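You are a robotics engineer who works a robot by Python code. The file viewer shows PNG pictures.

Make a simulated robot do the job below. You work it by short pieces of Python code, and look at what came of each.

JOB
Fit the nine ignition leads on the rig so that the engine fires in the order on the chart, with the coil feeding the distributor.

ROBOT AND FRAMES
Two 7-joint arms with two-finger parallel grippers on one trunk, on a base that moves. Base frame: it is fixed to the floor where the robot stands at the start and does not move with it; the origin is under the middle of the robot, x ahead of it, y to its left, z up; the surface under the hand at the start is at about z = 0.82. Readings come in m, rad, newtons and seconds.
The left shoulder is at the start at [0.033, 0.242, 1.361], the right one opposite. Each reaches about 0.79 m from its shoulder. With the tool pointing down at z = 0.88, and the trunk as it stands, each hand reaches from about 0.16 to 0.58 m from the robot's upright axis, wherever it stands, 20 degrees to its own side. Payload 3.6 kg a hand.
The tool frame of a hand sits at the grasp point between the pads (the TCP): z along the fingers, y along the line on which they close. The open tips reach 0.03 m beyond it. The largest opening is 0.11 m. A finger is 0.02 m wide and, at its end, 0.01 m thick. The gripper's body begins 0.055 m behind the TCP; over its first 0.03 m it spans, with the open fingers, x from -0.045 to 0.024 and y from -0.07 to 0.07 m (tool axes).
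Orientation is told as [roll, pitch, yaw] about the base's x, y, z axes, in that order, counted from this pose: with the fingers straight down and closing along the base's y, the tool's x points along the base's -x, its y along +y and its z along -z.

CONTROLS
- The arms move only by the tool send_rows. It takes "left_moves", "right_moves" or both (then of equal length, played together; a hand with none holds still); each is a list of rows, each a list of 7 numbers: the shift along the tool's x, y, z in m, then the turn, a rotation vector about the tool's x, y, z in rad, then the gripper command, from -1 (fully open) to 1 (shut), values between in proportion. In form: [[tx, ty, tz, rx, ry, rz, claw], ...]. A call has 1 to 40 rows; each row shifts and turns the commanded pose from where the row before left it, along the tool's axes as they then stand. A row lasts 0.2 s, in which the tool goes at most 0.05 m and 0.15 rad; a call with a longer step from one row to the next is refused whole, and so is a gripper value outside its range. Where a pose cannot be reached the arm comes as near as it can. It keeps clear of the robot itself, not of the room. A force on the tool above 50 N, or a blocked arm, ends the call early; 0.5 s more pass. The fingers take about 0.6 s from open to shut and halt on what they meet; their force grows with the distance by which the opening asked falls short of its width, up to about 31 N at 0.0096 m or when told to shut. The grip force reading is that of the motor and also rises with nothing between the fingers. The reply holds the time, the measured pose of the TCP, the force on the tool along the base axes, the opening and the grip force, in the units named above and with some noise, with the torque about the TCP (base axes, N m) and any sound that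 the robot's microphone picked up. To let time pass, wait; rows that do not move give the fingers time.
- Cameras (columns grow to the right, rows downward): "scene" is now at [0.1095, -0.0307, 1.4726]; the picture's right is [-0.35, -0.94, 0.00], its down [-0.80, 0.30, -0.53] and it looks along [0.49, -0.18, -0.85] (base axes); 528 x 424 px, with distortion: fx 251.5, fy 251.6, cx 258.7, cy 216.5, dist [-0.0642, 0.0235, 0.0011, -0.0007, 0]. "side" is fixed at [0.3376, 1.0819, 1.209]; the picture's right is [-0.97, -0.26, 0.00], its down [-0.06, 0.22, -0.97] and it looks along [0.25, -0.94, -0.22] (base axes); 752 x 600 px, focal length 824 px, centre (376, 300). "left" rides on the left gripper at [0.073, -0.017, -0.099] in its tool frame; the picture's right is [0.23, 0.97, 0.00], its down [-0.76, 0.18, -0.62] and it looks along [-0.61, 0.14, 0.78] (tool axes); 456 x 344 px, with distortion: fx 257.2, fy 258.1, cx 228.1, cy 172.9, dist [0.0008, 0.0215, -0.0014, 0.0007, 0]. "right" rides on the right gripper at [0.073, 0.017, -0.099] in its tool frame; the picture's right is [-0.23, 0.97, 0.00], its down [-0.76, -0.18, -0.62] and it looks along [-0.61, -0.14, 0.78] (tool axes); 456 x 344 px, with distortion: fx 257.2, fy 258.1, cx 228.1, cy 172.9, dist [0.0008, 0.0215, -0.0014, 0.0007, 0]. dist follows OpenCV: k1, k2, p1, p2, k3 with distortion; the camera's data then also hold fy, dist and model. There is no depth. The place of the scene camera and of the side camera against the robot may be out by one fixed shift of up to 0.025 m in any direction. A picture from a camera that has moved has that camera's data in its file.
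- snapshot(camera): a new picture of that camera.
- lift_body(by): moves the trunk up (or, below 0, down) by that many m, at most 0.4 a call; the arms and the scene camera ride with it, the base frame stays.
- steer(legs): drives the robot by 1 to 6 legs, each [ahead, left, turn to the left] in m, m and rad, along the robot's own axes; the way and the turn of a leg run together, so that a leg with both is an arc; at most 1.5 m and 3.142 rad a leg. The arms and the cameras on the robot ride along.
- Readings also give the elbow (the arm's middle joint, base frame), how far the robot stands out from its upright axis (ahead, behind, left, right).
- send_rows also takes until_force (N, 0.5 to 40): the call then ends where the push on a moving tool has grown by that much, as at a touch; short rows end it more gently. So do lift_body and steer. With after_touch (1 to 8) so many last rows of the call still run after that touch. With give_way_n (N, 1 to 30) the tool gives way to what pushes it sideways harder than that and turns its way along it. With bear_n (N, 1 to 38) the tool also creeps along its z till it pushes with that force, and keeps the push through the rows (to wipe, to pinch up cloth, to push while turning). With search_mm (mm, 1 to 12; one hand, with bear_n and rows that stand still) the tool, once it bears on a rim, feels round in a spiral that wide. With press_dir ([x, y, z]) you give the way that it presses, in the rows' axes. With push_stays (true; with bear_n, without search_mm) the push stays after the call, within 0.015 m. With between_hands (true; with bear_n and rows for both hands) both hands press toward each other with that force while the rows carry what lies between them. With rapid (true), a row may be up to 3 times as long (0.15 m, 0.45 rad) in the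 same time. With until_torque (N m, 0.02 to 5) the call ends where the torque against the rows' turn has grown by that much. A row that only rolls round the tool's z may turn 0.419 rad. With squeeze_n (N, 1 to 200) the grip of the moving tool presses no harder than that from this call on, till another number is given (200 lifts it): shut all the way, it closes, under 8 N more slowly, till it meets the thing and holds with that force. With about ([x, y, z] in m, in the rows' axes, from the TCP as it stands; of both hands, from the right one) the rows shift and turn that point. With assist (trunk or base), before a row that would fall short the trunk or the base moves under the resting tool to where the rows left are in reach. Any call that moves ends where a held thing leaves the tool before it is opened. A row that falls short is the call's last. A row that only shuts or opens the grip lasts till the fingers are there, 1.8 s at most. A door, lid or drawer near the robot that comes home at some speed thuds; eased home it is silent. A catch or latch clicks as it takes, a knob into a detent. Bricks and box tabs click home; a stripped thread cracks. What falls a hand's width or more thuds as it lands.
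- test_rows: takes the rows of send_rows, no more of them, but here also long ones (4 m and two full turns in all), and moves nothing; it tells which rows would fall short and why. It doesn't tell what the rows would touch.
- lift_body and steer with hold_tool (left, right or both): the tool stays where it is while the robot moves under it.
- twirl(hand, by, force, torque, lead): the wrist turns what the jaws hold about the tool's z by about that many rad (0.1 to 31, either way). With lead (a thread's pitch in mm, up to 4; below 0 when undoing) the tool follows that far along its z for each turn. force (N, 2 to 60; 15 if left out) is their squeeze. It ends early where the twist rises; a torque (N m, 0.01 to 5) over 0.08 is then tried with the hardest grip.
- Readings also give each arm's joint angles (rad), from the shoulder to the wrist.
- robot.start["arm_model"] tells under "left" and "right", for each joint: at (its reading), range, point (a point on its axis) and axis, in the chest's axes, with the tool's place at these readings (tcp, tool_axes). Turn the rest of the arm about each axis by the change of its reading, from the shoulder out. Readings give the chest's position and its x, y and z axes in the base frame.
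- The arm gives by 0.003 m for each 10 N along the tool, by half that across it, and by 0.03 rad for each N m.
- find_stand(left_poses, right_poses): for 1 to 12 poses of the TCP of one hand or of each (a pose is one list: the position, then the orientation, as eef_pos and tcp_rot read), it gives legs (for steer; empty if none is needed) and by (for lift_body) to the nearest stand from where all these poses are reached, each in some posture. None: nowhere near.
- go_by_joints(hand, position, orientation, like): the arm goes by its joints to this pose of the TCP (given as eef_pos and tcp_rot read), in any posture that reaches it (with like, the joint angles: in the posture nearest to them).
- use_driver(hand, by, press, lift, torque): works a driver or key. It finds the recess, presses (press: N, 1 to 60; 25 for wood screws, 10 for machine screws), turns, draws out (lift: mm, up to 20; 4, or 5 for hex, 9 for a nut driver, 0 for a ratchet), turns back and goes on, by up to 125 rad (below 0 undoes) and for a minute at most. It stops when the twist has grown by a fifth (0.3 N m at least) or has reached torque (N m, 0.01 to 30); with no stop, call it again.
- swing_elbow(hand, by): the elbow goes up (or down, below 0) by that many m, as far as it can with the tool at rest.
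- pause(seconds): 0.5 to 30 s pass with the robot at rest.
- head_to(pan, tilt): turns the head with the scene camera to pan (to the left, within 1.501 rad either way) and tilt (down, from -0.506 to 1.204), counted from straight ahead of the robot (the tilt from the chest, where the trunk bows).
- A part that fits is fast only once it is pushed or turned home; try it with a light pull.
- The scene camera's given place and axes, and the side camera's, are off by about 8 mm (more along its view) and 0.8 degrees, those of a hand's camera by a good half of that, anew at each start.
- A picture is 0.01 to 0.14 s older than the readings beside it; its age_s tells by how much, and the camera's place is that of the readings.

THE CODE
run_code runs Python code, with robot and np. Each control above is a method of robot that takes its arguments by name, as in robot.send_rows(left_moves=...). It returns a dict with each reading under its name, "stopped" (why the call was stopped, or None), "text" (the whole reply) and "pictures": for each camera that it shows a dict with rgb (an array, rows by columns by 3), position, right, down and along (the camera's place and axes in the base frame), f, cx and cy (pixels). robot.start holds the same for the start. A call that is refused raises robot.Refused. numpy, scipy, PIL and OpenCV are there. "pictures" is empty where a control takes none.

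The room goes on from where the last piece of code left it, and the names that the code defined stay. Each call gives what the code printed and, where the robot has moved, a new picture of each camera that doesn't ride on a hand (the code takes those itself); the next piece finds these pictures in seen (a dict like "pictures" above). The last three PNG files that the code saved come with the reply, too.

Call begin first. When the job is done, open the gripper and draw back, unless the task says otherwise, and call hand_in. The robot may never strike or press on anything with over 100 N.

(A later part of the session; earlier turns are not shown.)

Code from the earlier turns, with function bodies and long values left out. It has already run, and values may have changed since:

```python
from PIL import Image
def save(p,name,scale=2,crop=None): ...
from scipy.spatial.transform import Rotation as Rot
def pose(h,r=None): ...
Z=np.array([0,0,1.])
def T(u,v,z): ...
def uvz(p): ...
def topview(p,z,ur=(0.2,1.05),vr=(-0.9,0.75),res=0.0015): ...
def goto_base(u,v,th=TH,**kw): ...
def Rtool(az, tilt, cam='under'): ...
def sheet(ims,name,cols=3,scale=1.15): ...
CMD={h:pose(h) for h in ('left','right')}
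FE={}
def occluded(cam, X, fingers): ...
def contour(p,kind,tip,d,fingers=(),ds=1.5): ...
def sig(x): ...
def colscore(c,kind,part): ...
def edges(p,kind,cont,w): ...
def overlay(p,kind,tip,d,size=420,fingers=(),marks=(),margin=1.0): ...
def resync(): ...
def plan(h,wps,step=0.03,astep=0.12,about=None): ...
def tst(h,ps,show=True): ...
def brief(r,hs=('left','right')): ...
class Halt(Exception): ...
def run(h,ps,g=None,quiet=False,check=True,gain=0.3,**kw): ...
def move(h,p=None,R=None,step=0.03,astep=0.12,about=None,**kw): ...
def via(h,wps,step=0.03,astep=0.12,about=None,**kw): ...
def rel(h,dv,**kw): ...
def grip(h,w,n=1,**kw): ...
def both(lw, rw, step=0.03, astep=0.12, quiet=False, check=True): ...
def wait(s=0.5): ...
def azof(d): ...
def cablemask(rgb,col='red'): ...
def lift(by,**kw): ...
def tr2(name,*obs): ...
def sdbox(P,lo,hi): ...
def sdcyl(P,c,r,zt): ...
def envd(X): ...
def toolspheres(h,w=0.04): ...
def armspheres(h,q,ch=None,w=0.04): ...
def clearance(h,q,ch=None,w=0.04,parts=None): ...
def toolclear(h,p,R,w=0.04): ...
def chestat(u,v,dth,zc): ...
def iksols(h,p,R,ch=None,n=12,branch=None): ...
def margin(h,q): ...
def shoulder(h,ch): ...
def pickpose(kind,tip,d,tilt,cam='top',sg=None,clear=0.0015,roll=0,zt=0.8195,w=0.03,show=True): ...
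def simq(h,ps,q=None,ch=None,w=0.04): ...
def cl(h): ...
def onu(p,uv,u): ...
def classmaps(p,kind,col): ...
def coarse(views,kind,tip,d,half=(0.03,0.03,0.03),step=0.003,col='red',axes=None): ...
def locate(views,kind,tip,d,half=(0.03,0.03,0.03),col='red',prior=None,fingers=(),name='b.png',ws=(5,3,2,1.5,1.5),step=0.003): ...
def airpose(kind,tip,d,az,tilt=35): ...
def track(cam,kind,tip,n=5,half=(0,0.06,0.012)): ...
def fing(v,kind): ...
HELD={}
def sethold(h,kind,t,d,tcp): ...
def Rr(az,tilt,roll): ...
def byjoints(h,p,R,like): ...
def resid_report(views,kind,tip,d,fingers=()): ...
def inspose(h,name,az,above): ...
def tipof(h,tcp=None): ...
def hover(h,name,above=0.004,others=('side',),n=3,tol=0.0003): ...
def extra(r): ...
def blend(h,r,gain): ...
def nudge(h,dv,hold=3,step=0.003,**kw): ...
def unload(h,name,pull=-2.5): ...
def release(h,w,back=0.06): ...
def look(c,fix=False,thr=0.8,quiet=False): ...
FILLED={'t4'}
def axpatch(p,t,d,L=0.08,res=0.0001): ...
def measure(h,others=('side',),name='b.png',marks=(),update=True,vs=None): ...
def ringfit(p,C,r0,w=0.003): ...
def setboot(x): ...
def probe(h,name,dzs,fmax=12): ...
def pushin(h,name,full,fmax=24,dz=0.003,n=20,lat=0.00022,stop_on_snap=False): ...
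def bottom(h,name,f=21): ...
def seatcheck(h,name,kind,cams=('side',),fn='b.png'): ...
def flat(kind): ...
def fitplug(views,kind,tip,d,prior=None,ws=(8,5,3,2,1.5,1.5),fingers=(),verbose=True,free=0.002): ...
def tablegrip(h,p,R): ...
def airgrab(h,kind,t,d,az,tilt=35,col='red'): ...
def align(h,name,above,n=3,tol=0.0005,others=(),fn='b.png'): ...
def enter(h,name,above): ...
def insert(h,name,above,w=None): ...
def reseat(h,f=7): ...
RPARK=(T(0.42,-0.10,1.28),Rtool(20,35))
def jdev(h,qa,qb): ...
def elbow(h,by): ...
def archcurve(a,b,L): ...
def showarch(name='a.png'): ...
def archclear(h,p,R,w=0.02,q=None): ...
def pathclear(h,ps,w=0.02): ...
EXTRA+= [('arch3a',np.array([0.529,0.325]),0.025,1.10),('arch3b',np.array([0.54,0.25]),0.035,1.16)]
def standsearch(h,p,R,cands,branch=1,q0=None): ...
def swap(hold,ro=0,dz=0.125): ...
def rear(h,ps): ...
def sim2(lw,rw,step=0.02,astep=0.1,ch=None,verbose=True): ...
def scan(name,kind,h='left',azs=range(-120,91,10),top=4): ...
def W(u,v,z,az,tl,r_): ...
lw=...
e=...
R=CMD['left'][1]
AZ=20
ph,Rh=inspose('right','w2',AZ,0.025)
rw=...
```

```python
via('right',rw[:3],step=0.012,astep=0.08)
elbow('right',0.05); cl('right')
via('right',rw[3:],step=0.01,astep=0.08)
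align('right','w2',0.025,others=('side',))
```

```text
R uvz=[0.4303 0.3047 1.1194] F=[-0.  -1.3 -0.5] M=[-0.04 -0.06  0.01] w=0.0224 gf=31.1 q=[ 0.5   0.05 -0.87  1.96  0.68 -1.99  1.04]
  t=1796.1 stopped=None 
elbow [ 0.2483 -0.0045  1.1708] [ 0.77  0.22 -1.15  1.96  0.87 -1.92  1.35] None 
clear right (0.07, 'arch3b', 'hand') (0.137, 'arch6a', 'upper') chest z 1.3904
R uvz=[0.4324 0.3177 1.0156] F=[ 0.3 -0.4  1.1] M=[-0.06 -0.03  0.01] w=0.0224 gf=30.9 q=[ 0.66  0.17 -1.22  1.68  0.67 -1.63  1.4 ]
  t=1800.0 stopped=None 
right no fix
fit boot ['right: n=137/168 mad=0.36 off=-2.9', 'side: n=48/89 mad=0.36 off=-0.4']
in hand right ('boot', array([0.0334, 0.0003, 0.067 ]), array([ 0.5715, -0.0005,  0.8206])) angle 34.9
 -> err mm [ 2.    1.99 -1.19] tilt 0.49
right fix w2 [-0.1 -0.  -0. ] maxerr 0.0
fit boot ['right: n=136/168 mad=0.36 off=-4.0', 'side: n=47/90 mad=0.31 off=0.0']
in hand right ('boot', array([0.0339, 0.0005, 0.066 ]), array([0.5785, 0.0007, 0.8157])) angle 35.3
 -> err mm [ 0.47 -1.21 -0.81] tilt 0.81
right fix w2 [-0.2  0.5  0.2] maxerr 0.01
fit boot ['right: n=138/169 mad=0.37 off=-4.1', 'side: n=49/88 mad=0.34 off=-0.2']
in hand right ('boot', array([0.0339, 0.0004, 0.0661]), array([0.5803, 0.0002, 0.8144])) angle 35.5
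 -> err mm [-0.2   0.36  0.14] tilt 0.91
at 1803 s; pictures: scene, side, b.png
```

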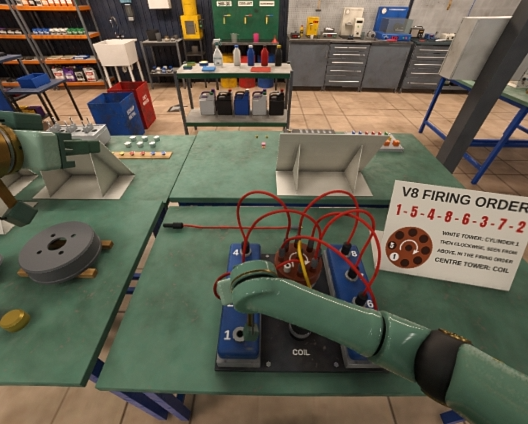

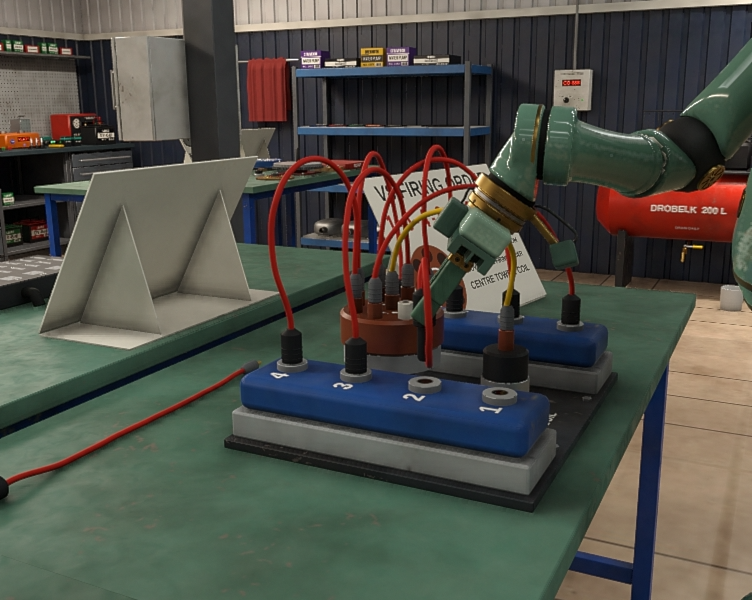

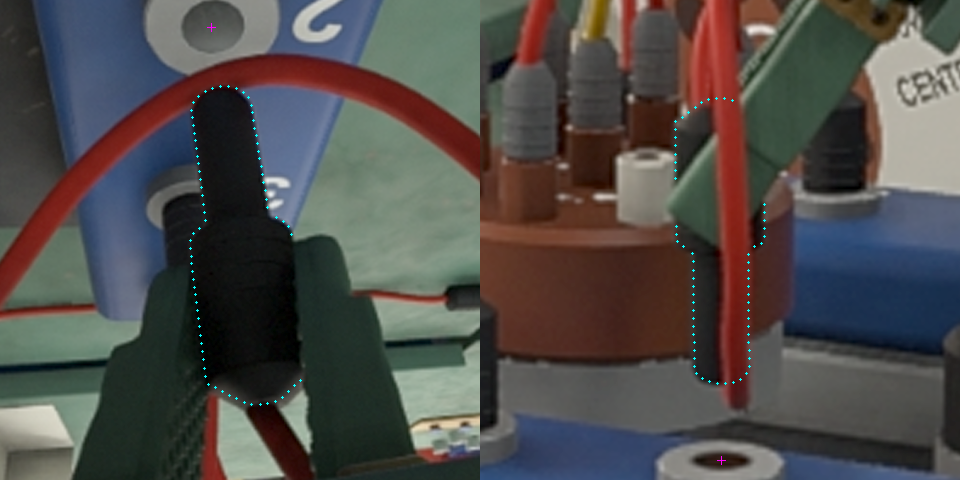

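```python
via('right',[(ph+Z*0.03,Rh),rw[2]],step=0.012,astep=0.08)
c1=look('scene'); s1=look('side')
via('right',[rw[1],rw[0]],step=0.012,astep=0.08)
goto_base(-0.06,0.24,hold_tool='right'); resync()
w=[(T(0.48,0.10,1.30),Rr(22,66,-95)),(T(0.43,0.07,1.27),Rr(20,48,-40)),(T(0.41,0.10,1.25),Rr(20,36,0)),(T(0.39,0.21,1.23),Rr(20,35,0)),(T(0.415,0.30,1.15),Rr(20,35,0)),(ph+Z*0.03,Rh)]
sim2([(None,None)]*6,w)
for x in w: 
    r_,d_=rear('right',x); print(uvz(r_),uvz(d_),np.linalg.norm(r_-(FE['t2']+Z*0.03)))
sheet([c1['rgb'],s1['rgb'][0:424,200:728]],'a.png',2,1.3)
```

```text
R uvz=[0.4297 0.3047 1.1207] F=[ 0.3  1.3 -0.3] M=[-0.01 -0.    0.02] w=0.0224 gf=31.0 q=[ 0.76  0.22 -1.14  1.96  0.87 -1.93  1.34]
  t=1805.4 stopped=None 
R uvz=[0.5092 0.2106 1.3198] F=[-0.2 -0.1  0.9] M=[-0.02  0.01 -0.01] w=0.0224 gf=30.6 q=[ 1.4   0.72 -1.4   2.18  0.68 -1.27 -0.39]
  t=1810.9 stopped=None 
base uv [-0.0612  0.2334] h -0.199 stopped None chest [-0.0487  0.2384  1.3942]
arms 0.269 margin 0.21 err 0.0000 span max 0.000 end 0.000 arch L 0.331 R 0.117 [ 1.2  1.3 -1.   2.3  1.  -1.1  1.3] [ 1.3  0.9 -1.3  2.1  0.8 -1.1 -0.3]
arms 0.365 margin 0.21 err 0.0001 span max 0.000 end 0.000 arch L 0.331 R 0.106 [ 1.2  1.3 -1.   2.3  1.  -1.1  1.3] [ 1.3  0.9 -1.2  2.2  1.3 -1.5  0.6]
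arms 0.335 margin 0.21 err 0.0001 span max 0.000 end 0.000 arch L 0.331 R 0.107 [ 1.2  1.3 -1.   2.3  1.  -1.1  1.3] [ 1.3  0.8 -1.2  2.1  1.5 -1.7  1.5]
arms 0.227 margin 0.21 err 0.0000 span max 0.000 end 0.000 arch L 0.331 R 0.106 [ 1.2  1.3 -1.   2.3  1.  -1.1  1.3] [ 1.4  0.4 -1.4  2.   1.5 -1.9  1.8]
arms 0.171 margin 0.21 err 0.0000 span max 0.000 end 0.000 arch L 0.331 R 0.098 [ 1.2  1.3 -1.   2.3  1.  -1.1  1.3] [ 1.2  0.2 -1.4  1.7  1.2 -1.7  1.7]
arms 0.175 margin 0.21 err 0.0000 span max 0.000 end 0.000 arch L 0.331 R 0.068 [ 1.2  1.3 -1.   2.3  1.  -1.1  1.3] [ 1.1  0.1 -1.5  1.4  0.9 -1.4  1.5]
[0.4756 0.1117 1.2982] [ 0.9254 -0.2497 -0.2852] 0.3051534716351755
[0.4337 0.0803 1.2763] [ 0.4166 -0.2452 -0.8754] 0.2989310169973029
[0.42   0.1041 1.2566] [ 0.0086  0.0033 -1.    ] 0.27832355386000246
[0.4001 0.2141 1.2364] [-0.0078 -0.0027 -1.    ] 0.2636268349359363
[0.4251 0.3041 1.1564] [-0.0078 -0.0027 -1.    ] 0.22323801766504564
[0.4433 0.3224 1.0505] [-0.0073 -0.0078 -0.9999] 0.17479671835845123
at 1813 s; pictures: scene, side, a.png
```

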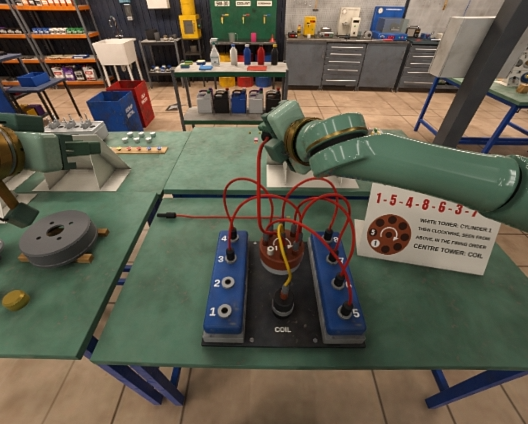

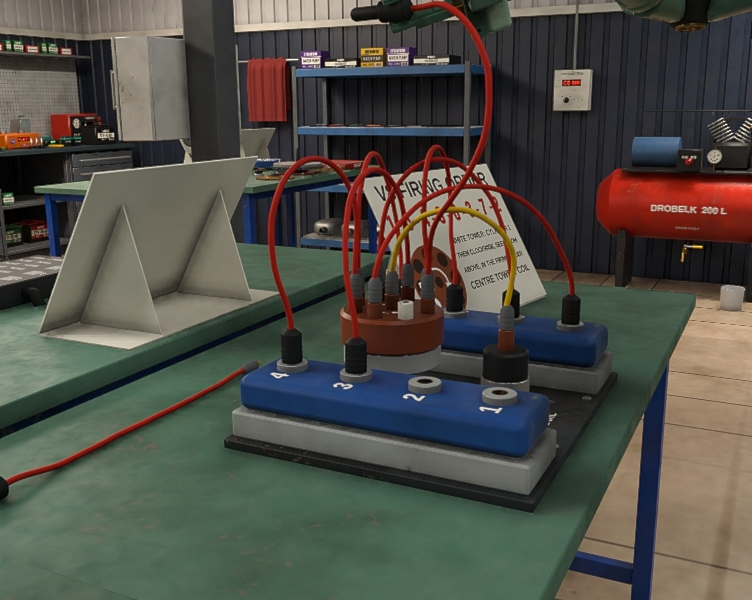

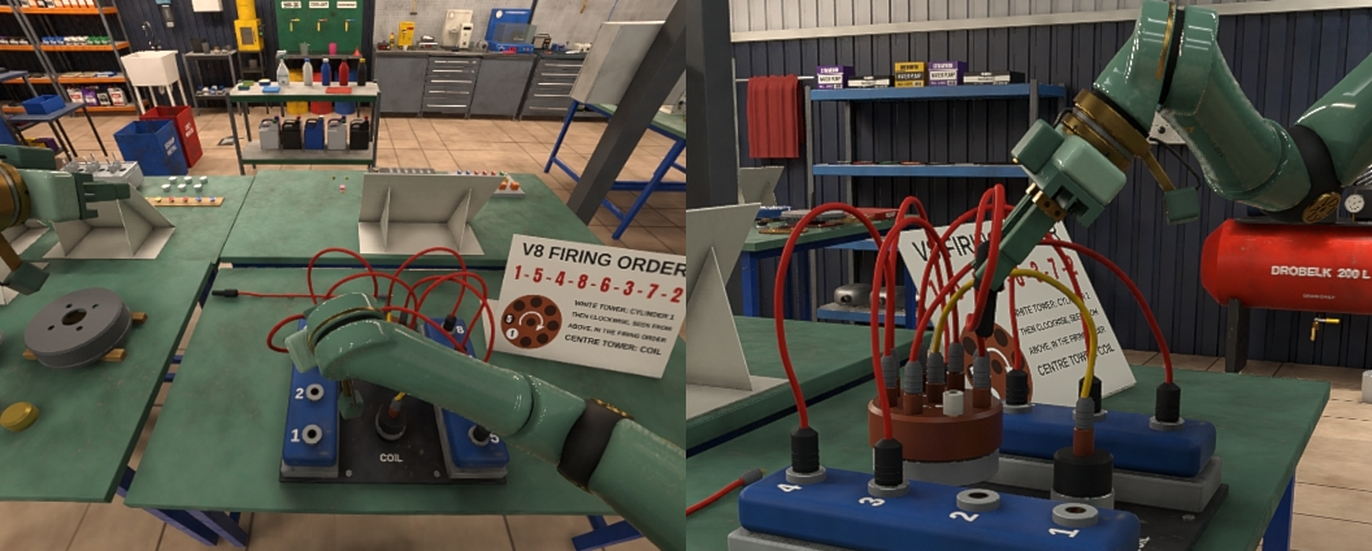

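```python
via('right',w[:2],step=0.012,astep=0.07)
c1=look('scene'); s1=look('side')
via('right',w[2:3],step=0.012,astep=0.07)
sheet([c1['rgb'],s1['rgb'][0:424,200:728]],'a.png',2,1.3)
save(look('right'),'b.png',1.3)
```

```text
R uvz=[0.4297 0.0685 1.2704] F=[ 1.2 -0.4 -0.7] M=[-0.04 -0.03 -0.05] w=0.0224 gf=31.4 q=[ 1.27  0.91 -1.17  2.19  1.27 -1.5   0.65]
  t=1818.7 stopped=None 
R uvz=[0.4089 0.0991 1.2496] F=[ 0.6 -0.1 -0.3] M=[-0.06  0.03 -0.01] w=0.0224 gf=30.5 q=[ 1.32  0.77 -1.21  2.13  1.52 -1.74  1.48]
  t=1821.2 stopped=None
at 1821 s; pictures: scene, side, a.png, b.png
```

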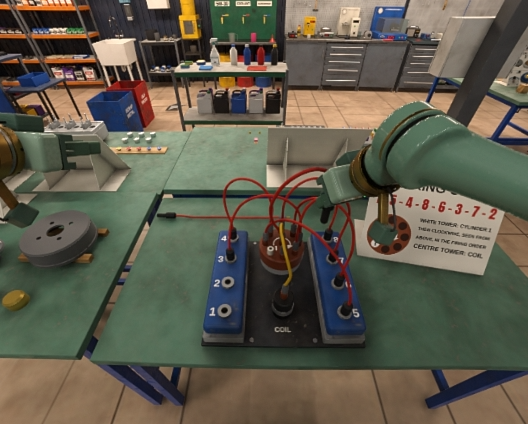

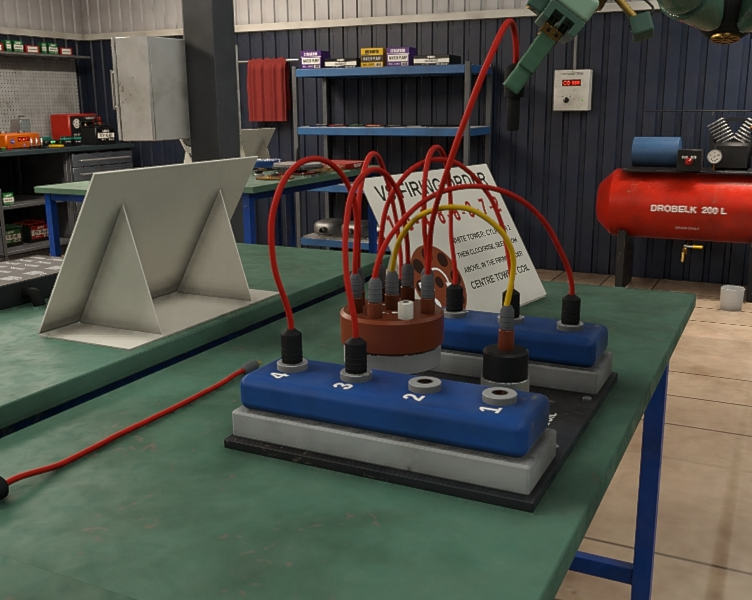

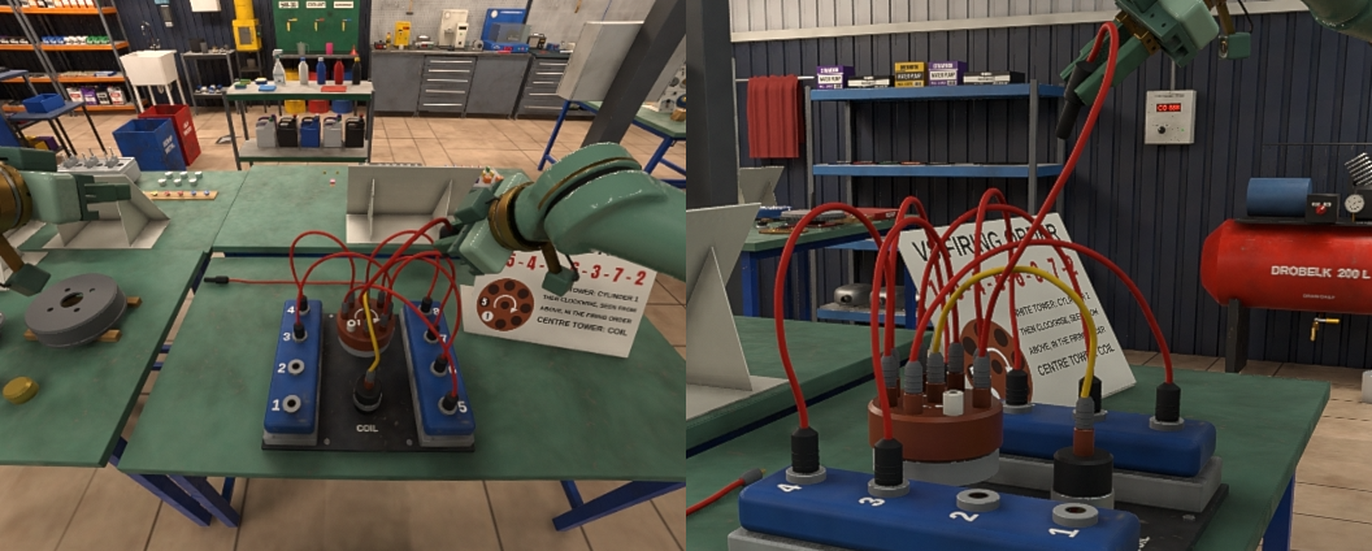

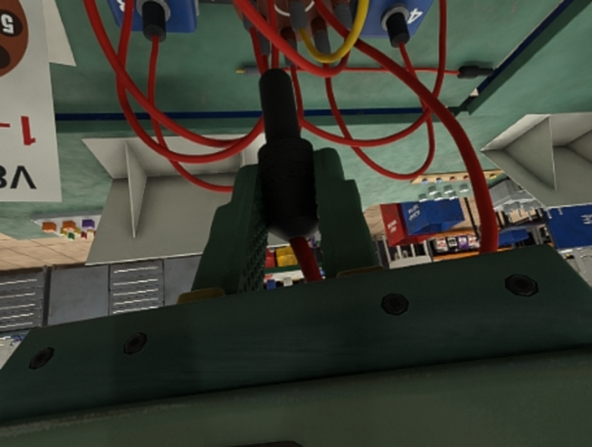

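```python
AZ=-20
ph,Rh=inspose('right','w2',AZ,0.025)
w=[(T(0.375,0.16,1.22),Rr(5,35,0)),(T(0.36,0.24,1.19),Rr(-15,35,0)),(T(0.395,0.32,1.13),Rr(-22,35,0)),(ph+Z*0.03,Rh),(ph,Rh)]
sim2([(None,None)]*5,w); print(tst('right',plan('right',w,0.04,0.15)))
via('right',w[:2],step=0.01,astep=0.06)
save(look('right'),'b.png',1.3)
```

```text
arms 0.269 margin 0.21 err 0.0000 span max 0.000 end 0.000 arch L 0.331 R 0.102 [ 1.2  1.3 -1.   2.3  1.  -1.1  1.3] [ 1.4  0.5 -1.4  2.2  1.5 -2.   2.1]
arms 0.176 margin 0.21 err 0.0000 span max 0.000 end 0.000 arch L 0.331 R 0.110 [ 1.2  1.3 -1.   2.3  1.  -1.1  1.3] [ 1.5  0.1 -1.6  1.9  1.7 -2.3  2.8]
arms 0.094 margin 0.21 err 0.0000 span max 0.000 end 0.000 arch L 0.331 R 0.115 [ 1.2  1.3 -1.   2.3  1.  -1.1  1.3] [ 1.3 -0.2 -1.6  1.4  1.5 -2.1  2.7]
arms 0.100 margin 0.16 err 0.0000 span max 0.000 end 0.000 arch L 0.331 R 0.068 [ 1.2  1.3 -1.   2.3  1.  -1.1  1.3] [ 1.2 -0.2 -1.7  1.   1.2 -1.7  2.3]
arms 0.140 margin 0.13 err 0.0000 span max 0.000 end 0.000 arch L 0.331 R 0.067 [ 1.2  1.3 -1.   2.3  1.  -1.1  1.3] [ 1.1 -0.3 -1.8  0.9  1.1 -1.6  2.3]
True
R uvz=[0.3609 0.2413 1.1913] F=[-0.3 -0.2  0.4] M=[-0.02 -0.02 -0.01] w=0.0224 gf=30.6 q=[ 1.5   0.14 -1.63  1.9   1.7  -2.24  2.78]
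  t=1824.9 stopped=None
at 1825 s; pictures: scene, side, b.png
```

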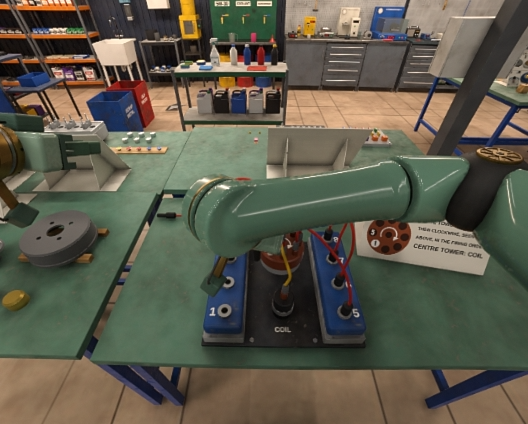

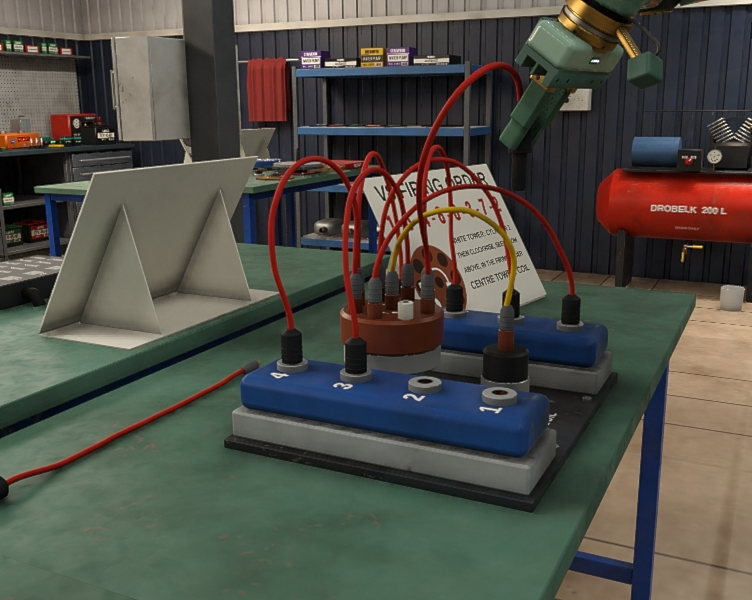

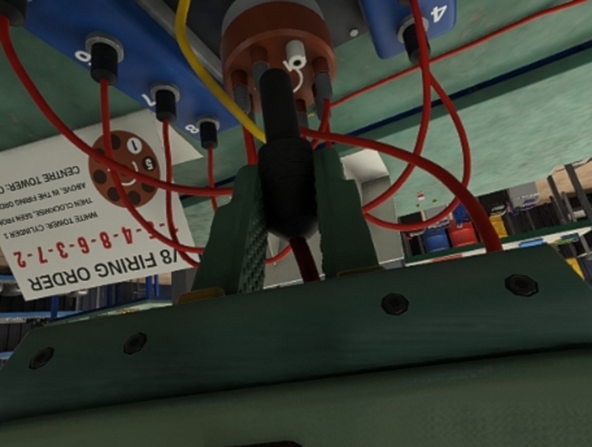

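```python
AZ=-15
ph,Rh=inspose('right','w2',AZ,0.025)
via('right',[(T(0.365,0.29,1.12),Rr(-17,35,0))],step=0.01,astep=0.06)
s1=look('side'); r1=look('right')
goto_base(-0.02,0.28,hold_tool='right'); resync()
via('right',[(T(0.40,0.32,1.06),Rr(-17,35,0)),(ph+Z*0.015,Rh)],step=0.01,astep=0.06)
sheet([s1['rgb'][0:424,200:728],r1['rgb']],'a.png',2,1.3)
save(look('right'),'b.png',1.3)
```

```text
R uvz=[0.3659 0.2902 1.1207] F=[-0.5  0.2 -1.1] M=[-0.03  0.01 -0.03] w=0.0224 gf=30.9 q=[ 1.34 -0.04 -1.7   1.64  1.49 -2.14  2.72]
  t=1827.1 stopped=None 
base uv [-0.0173  0.2817] h -0.199 stopped None chest [-0.0079  0.2813  1.395 ]
R uvz=[0.4334 0.3258 1.029 ] F=[-0.3  0.4 -0.7] M=[-0.02 -0.01  0.03] w=0.0222 gf=31.6 q=[ 1.2  -0.03 -1.79  1.44  1.17 -1.84  2.5 ]
  t=1832.6 stopped=None 
Traceback (most recent call last):
  File "code164", line 8, in <module>
    sheet([s1['rgb'][0:424,200:728],r1['rgb']],'a.png',2,1.3)
    ~~~~~^^^^^^^^^^^^^^^^^^^^^^^^^^^^^^^^^^^^^^^^^^^^^^^^^^^^
  File "code12", line 19, in sheet
    save(np.vstack([np.hstack(ims[i:i+cols]) for i in range(0,len(ims),cols)]),name,scale)
                    ~~~~~~~~~^^^^^^^^^^^^^^^
ValueError: all the input array dimensions except for the concatenation axis must match exactly, but along dimension 0, the array at index 0 has size 424 and the array at index 1 has size 344
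at 1833 s; pictures: scene, side
```

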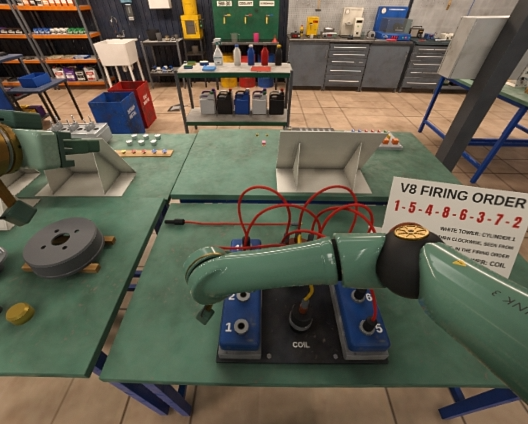

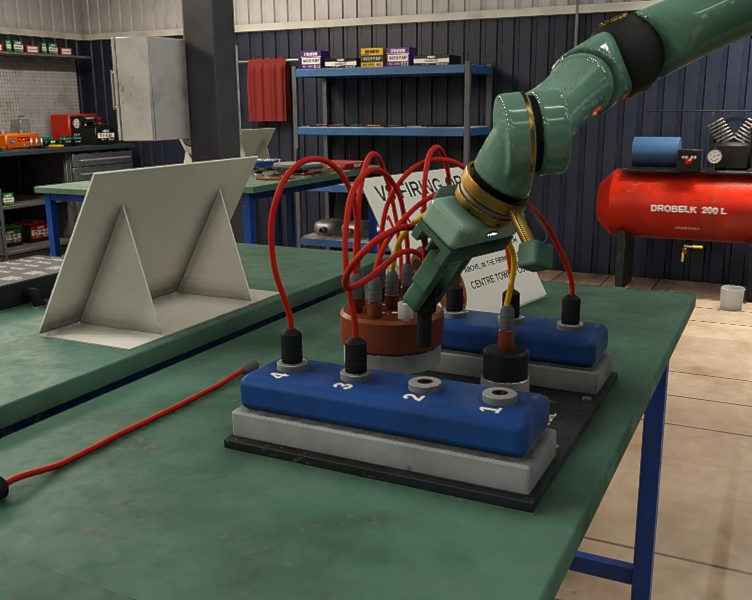

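```python
s=look('side'); r_=look('right')
Image.fromarray(s['rgb']).crop((280,120,560,400)).resize((980,980),Image.LANCZOS).save('a.png')
save(r_,'b.png',1.8); save(r1,'c.png',1.3)
```

```text
at 1833 s; pictures: a.png, b.png, c.png
```

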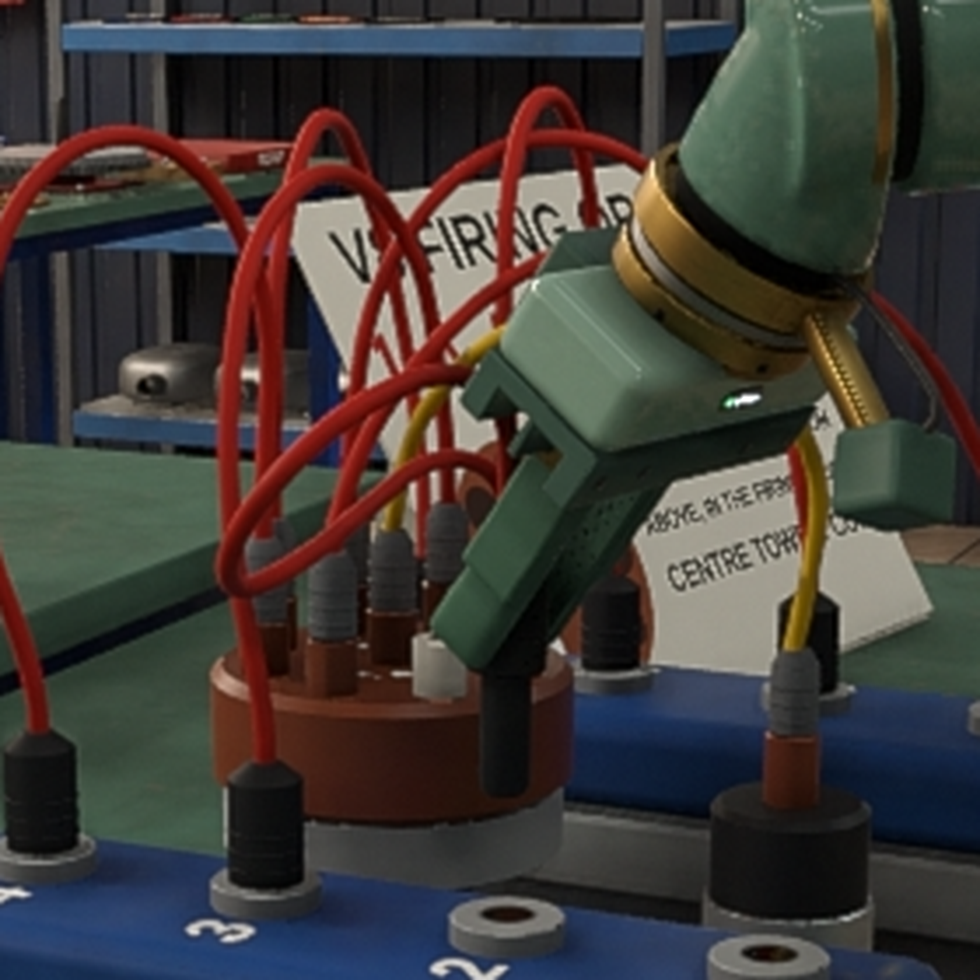

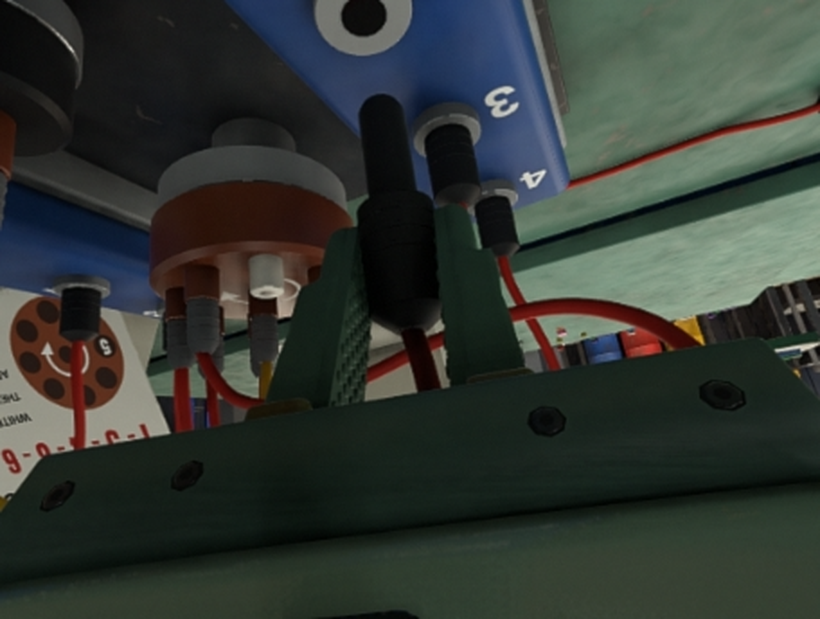

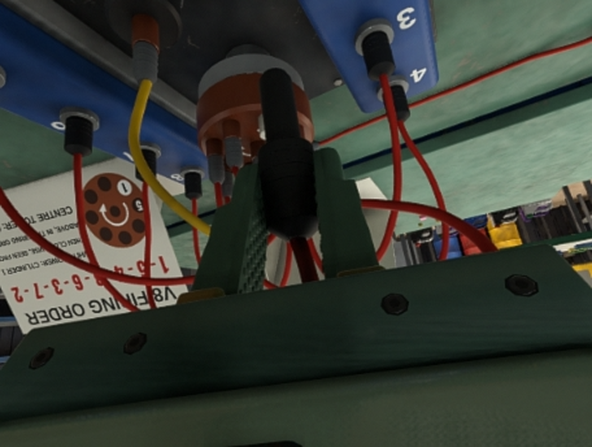

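```python
move('right',ph,Rh,step=0.006,quiet=True)
e=align('right','w2',0.025,others=('side',))
if np.linalg.norm(e[:2])>0.0009: nudge('right',np.r_[e[:2]*0.6,0])
enter('right','w2',0.025)
for i in range(8):
    sn,F,e=pushin('right','w2',0.04,dz=0.0035,n=1)
    if e[2]<-26: break
for i in range(6):
    r,F=nudge('right',Z*0.0012,3); print('ease',round((tipof('right',pose('right'))[0]-FE['w2'])[2]*1000,1),F.round(1),extra(r))
    if F[2]<1.0: break
```

```text
right fix w2 [-0.  -0.5 -0.3] maxerr 0.01
fit boot ['right: n=159/169 mad=0.14 off=0.7', 'side: n=72/72 mad=0.21 off=-0.1']
in hand right ('boot', array([0.0327, 0.0003, 0.0665]), array([ 0.5643, -0.0049,  0.8256])) angle 34.4
 -> err mm [-0.79  0.77  0.58] tilt 1.37
right fix w2 [-0.4 -0.6 -0.3] maxerr 0.01
fit boot ['right: n=153/169 mad=0.21 off=1.7', 'side: n=71/73 mad=0.11 off=-0.1']
in hand right ('boot', array([0.0323, 0.0001, 0.0675]), array([ 0.5645, -0.0052,  0.8254])) angle 34.4
 -> err mm [-0.18 -0.35 -0.57] tilt 0.33
enter [ 1.9  0.8 -9.2] F [ 1.3 -1.2  0.8] None 
  tip-hole [  1.3   0.2 -12.1] F [ 0.3 -1.6  1. ] M [-0.09 -0.11  0.01]  
  tip-hole [  2.   -0.7 -15.9] F [ 1.5 -2.5  3.1] M [-0.17 -0.15 -0.07]  
  tip-hole [  1.   -0.1 -18.5] F [ 0.7 -0.2  3.4] M [-0.11 -0.11  0.  ]  
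  tip-hole [  1.4  -0.2 -22.3] F [ 1.5 -0.4  4.6] M [-0.12 -0.24  0.  ]  
  tip-hole [  1.1   0.3 -23.3] F [ 0.9 -1.6  9.3] M [-0.11 -0.21  0.  ]  
  tip-hole [  1.4   0.  -26. ] F [ 0.4 -1.5 10.7] M [-0.13 -0.18 -0.04]  
  tip-hole [  0.3   0.1 -30. ] F [-0.3 -0.7  9.9] M [-0.14 -0.2  -0.01]  
ease -30.1 [-0.7 -1.4  7.1] 
ease -30.1 [-0.3 -1.5  4.8] 
ease -30.1 [ 1.9 -0.4  1.7] 
ease -30.1 [-1.4  0.6 -1.2]
at 1851 s; pictures: scene, side, b.png
```

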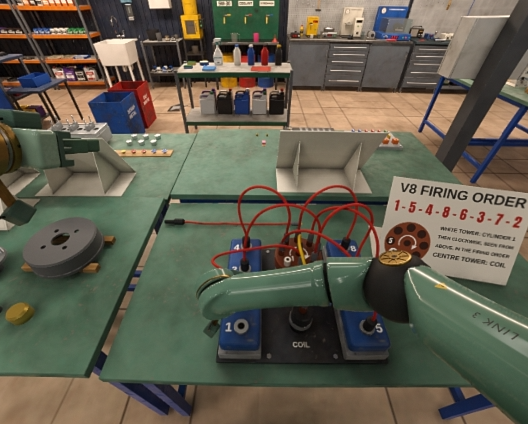

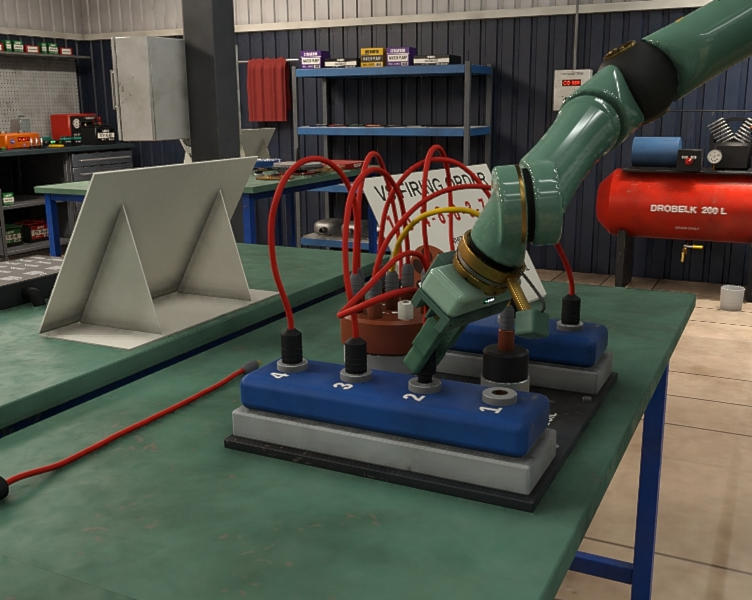

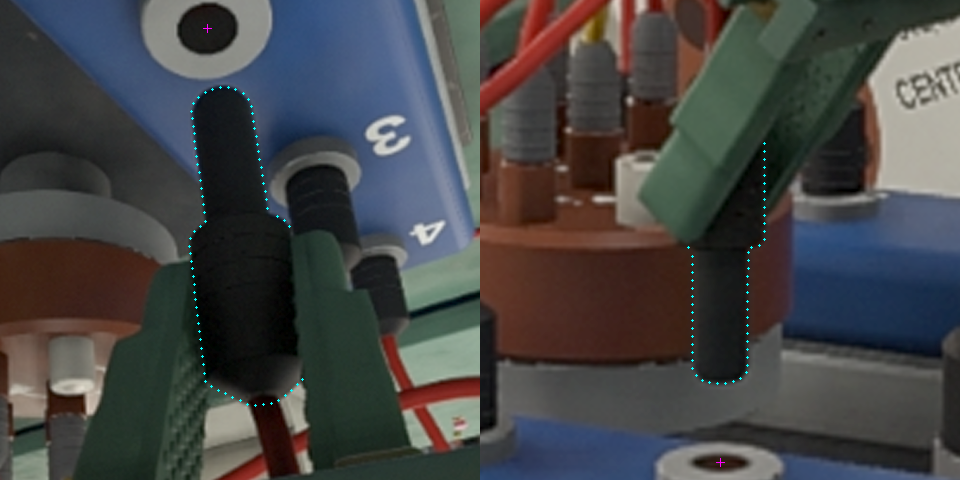

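```python
def spinposes(h,c,deg,n):
    p0,R0=CMD[h]; out=[]
    for a in np.linspace(0,np.radians(deg),n+1)[1:]:
        Q=Rot.from_euler('z',a).as_matrix(); out.append((c+Q@(p0-c),Q@R0))
    return out
def stroke(h,name,back,turn,wopen=0.036):
    grip(h,wopen,3,quiet=True); CMD[h]=pose(h); c=FE[name].copy()
    ps=spinposes(h,c,back,max(2,int(abs(back)/5))); simq(h,ps); 
    run(h,ps,quiet=True); wait(0.5)
    e=uvz(tipof(h,pose(h))[0]-FE[name])*1000; print('before regrip',e.round(1))
    nudge(h,-T(e[0],e[1],0)/1000*0.7)
    grip(h,0.028,2,quiet=True); r=grip(h,0)
    n=max(1,int(round(abs(turn)/11)))
    for i in range(n):
        c=tipof(h,pose(h))[0]
        r=run(h,spinposes(h,c,turn/n,3)+[spinposes(h,c,turn/n,3)[-1]]*2,quiet=True,gain=0,check=False)
        F=uvz(r[h+'_contact_force']); M=uvz(r[h+'_wrist_torque']); arm=uvz(c-pose(h)[0]); Mz=M[2]-np.cross(arm,F)[2]
        print(' az',round(azof(pose(h)[1][:,2]),1),'tip',(uvz(tipof(h,pose(h))[0]-FE[name])*1000).round(1),'F',F.round(1),'Mz',round(Mz,3),extra(r))
        if abs(Mz)>0.3 or np.linalg.norm(F)>14: print('too stiff'); break
        if np.linalg.norm(F)>2.5: nudge(h,T(*F)*0.00015,2)
stroke('right','w2',60,-66)
s=look('side'); Image.fromarray(s['rgb']).crop((280,120,560,400)).resize((840,840),Image.LANCZOS).save('a.png')
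```

```text
sim right clear (0.034, 'arch3b', 'hand') margin 0.36 err 0.0 q [ 1.32  0.16 -2.13  1.46  0.8  -0.66  1.35]
before regrip [  0.5  -0.  -28. ]
R uvz=[0.4381 0.3141 0.9601] F=[-1.3  0.8 -0.5] M=[ 0.01 -0.02 -0.03] w=0.0234 gf=30.8 q=[ 1.31  0.18 -2.12  1.47  0.81 -0.68  1.34]
  t=1857.8 stopped=None 
 az 34.4 tip [  1.    0.7 -28.3] F [1.  0.4 2.6] Mz -0.008 
 az 23.3 tip [  0.6   0.9 -28.6] F [3.5 0.6 2.6] Mz 0.008 
 az 12.5 tip [  0.9  -0.1 -29.6] F [ 1.6 -0.8  0.7] Mz 0.074 
 az 1.1 tip [  1.   -0.1 -28.8] F [ 1.4 -2.1  0.1] Mz 0.024 
 az -9.3 tip [  0.9   0.3 -27.5] F [ 0.9 -2.8  0.5] Mz 0.05 
 az -20.4 tip [  1.4   0.2 -27.9] F [ 0.6 -1.2 -2.3] Mz 0.021
at 1869 s; pictures: scene, side, a.png
```

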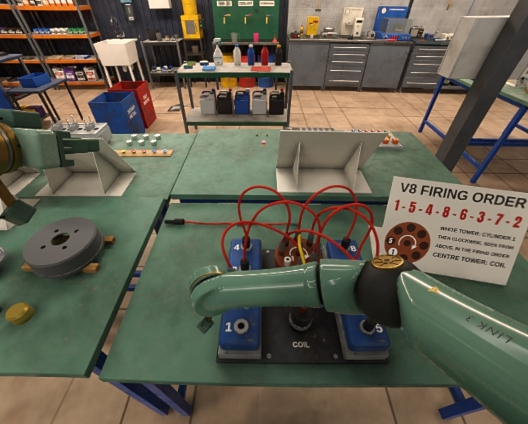

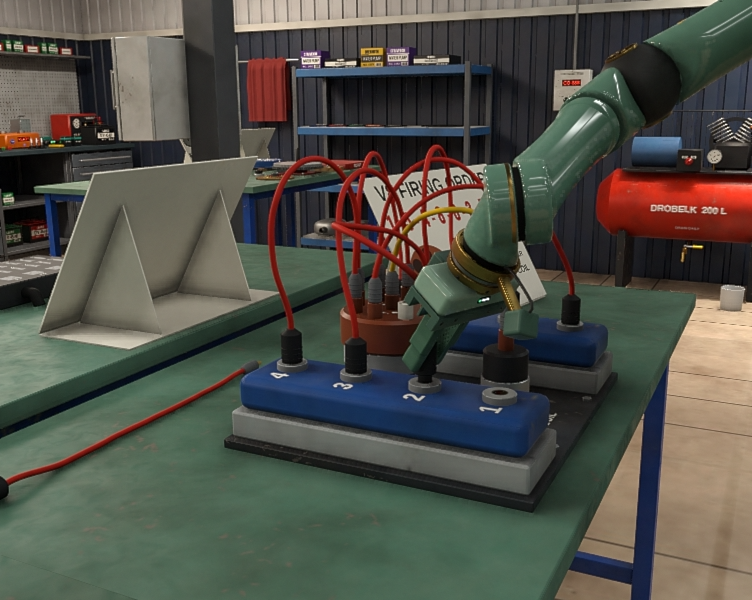

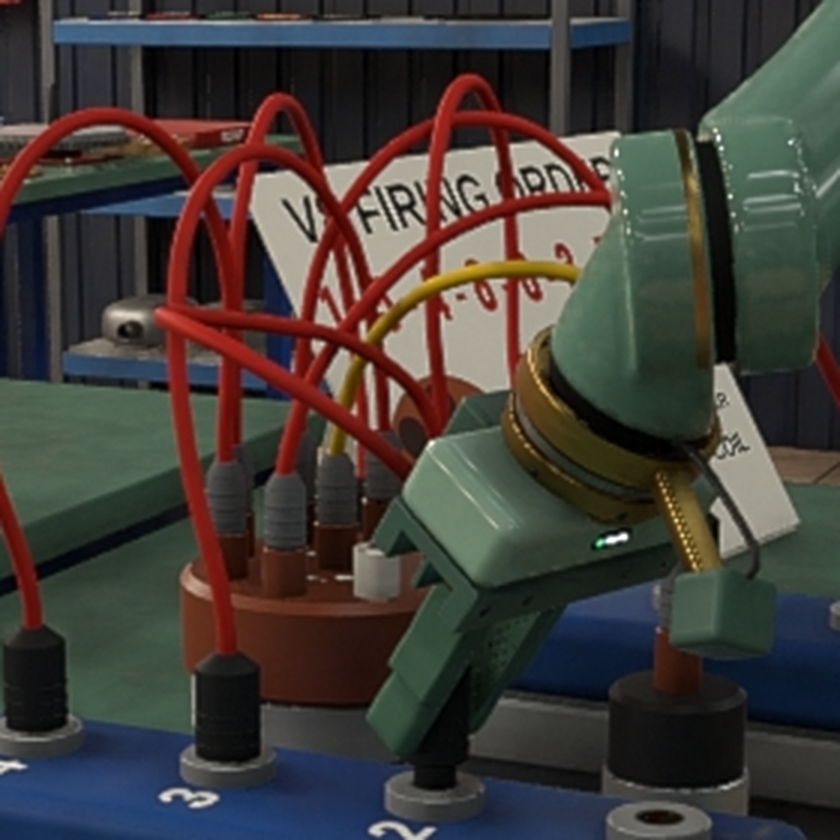

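```python
k,t_,d_=HELD['right']; HELD['right']=(k,t_+d_*0.002,d_)
sn,F,e=pushin('right','w2',0.04,dz=0.004,n=14); print(sn)
if sn:
    bottom('right','w2',21); unload('right','w2'); reseat('right'); FILLED.add('w2'); release('right',0.038); HELD.pop('right')
    seatcheck('right','w2','boot')
```

```text
tip-hole [  1.4   0.1 -30. ] F [-0.3  0.5  5. ] M [-0.01 -0.06  0.  ]  
  tip-hole [  2.8   0.7 -32.8] F [-2.3  0.4  9.2] M [-0.09 -0.03 -0.06]  
  tip-hole [  2.1  -0.5 -37.3] F [ 0.4  0.9 11.5] M [-0.08 -0.12 -0.02]  
  tip-hole [  2.1  -0.2 -40.5] F [-1.8 -0.2 10. ] M [-0.12 -0.05 -0.02]  heard: snap
  tip-hole [  2.2  -0.4 -40.7] F [-0.4 -0.7 19.6] M [-0.13 -0.01 -0.01]  
True
  press -40.7 [-0.9 -1.2 26.3] 
  up: depth -40.7 F [-0.3  0.5 14.5] 
  up: depth -40.7 F [-0.4  0.6  4.9] 
  up: depth -40.7 F [ 2.2  1.2 -0.5] 
  up: depth -40.7 F [ 2.6  2.6 -0.1] 
  up: depth -40.6 F [1.5 3.1 0.3] 
  up: depth -40.6 F [ 2.4  3.  -0.4] 
  up: depth -40.3 F [ 2.2  4.3 -5.9] 
  reseat 8.1 eased [1.2 2.4 1. ] 
  opened F [ 0.8 -0.4  0.1] cmd-meas [ 1.   0.6 -1.6] 
R uvz=[0.3849 0.3452 0.9986] F=[0.4 0.1 0.4] M=[-0.03  0.    0.02] w=0.0381 gf=0.0 q=[ 1.07 -0.1  -1.78  1.42  1.18 -1.99  2.69]
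  t=1891.2 stopped=None 
right fix w1 [ 0.1 -0.4 -0.2] maxerr 0.0
fit boot ['right: n=81/141 mad=0.16 off=2.1', 'side: n=61/113 mad=0.10 off=-0.4']
SEAT w2 [ -0.0761   0.344  -39.9472] [ 0.0041  0.0054 -1.    ]
at 1892 s; pictures: scene, side, b.png
```

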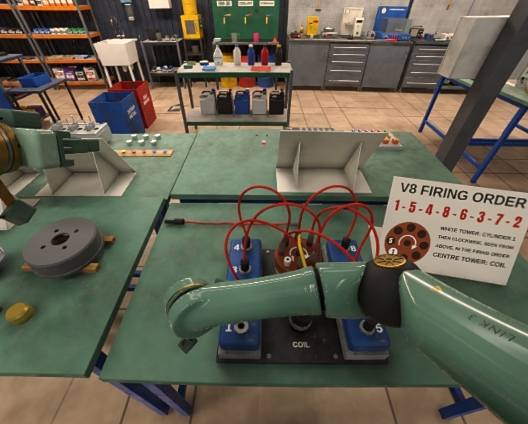

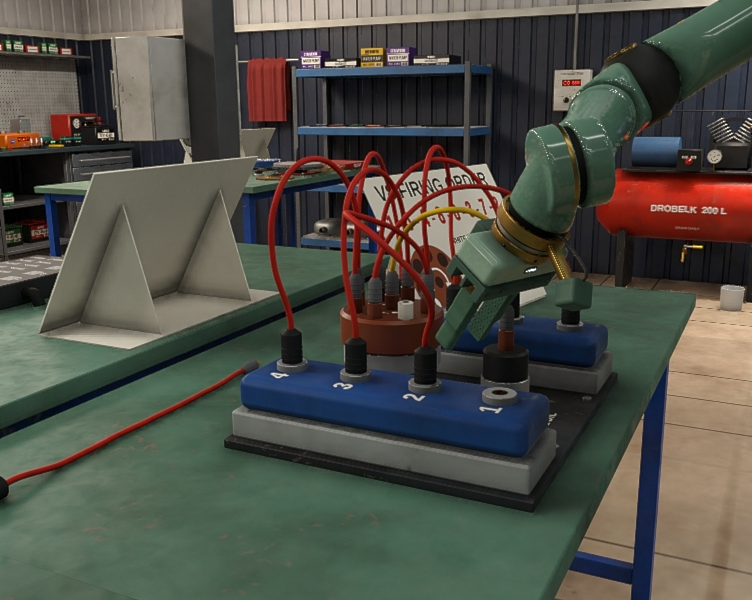

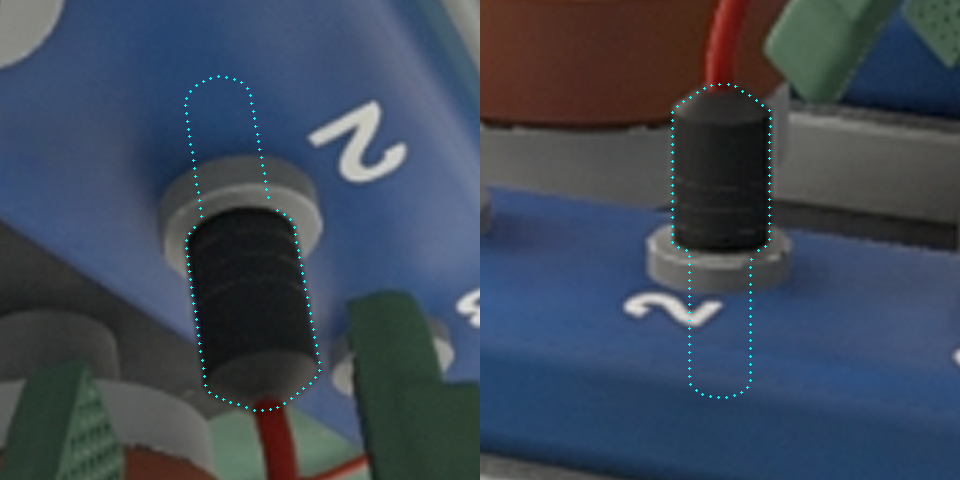

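```python
R=CMD['right'][1]
w=[(T(0.36,0.34,1.08),Rtool(-10,35)),(T(0.37,0.26,1.20),Rtool(10,40)),(T(0.44,0.05,1.32),Rtool(22,55))]
sim2([(None,None)]*3,w); via('right',w,step=0.02)
c=look('scene',True); s=look('side')
im=topview(c,(0.25,0.9),(0.0,0.8),0.001,0.828) if 0 else None
print('RPARK',uvz(RPARK[0]),RPARK[1].round(2)); print(EXTRA)
save(c,'a.png',2)
```

```text
arms 0.166 margin 0.20 err 0.0003 span max 0.000 end 0.000 arch L 0.348 R 0.123 [ 1.2  1.4 -1.   2.3  1.1 -1.1  1.3] [ 1.2 -0.  -1.7  1.8  1.4 -2.2  2.7]
arms 0.176 margin 0.20 err 0.0000 span max 0.000 end 0.000 arch L 0.348 R 0.130 [ 1.2  1.4 -1.   2.3  1.1 -1.1  1.3] [ 1.4  0.4 -1.5  2.3  1.4 -2.1  2.3]
arms 0.245 margin 0.09 err 0.0000 span max 0.000 end 0.000 arch L 0.348 R 0.125 [ 1.2  1.4 -1.   2.3  1.1 -1.1  1.3] [ 1.4  1.2 -1.1  2.3  1.3 -1.2  1.2]
R uvz=[0.4371 0.0494 1.3194] F=[-0.6  0.2 -0.4] M=[0.03 0.02 0.03] w=0.0381 gf=0.1 q=[ 1.37  1.24 -1.16  2.34  1.32 -1.23  1.18]
  t=1897.4 stopped=None 
scene fix t1 w1 [ 0.1 -0.3 -0.7] maxerr 0.02
(p, z, ur=(0.2, 1.05), vr=(-0.9, 0.75), res=0.0015)
RPARK [ 0.42 -0.1   1.28] [[-0.81 -0.15  0.57]
 [-0.12  0.99  0.09]
 [-0.57  0.   -0.82]]
[('arch4a', array([0.62 , 0.335]), 0.025, 1.12), ('arch4b', array([0.61, 0.27]), 0.04, 1.16), ('arch4c', array([0.595, 0.21 ]), 0.02, 1.12), ('arch8a', array([0.615, 0.005]), 0.02, 1.12), ('arch8b', array([0.612, 0.09 ]), 0.05, 1.16), ('arch8c', array([0.607, 0.165]), 0.02, 1.12), ('arch6a', array([0.444 , 0.0125]), 0.02, 1.08), ('arch6b', array([0.49 , 0.045]), 0.03, 1.15), ('arch6c', array([0.55 , 0.095]), 0.03, 1.15), ('arch3a', array([0.529, 0.325]), 0.025, 1.1), ('arch3b', array([0.54, 0.25]), 0.035, 1.16)]
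at 1897 s; pictures: scene, side, a.png
```

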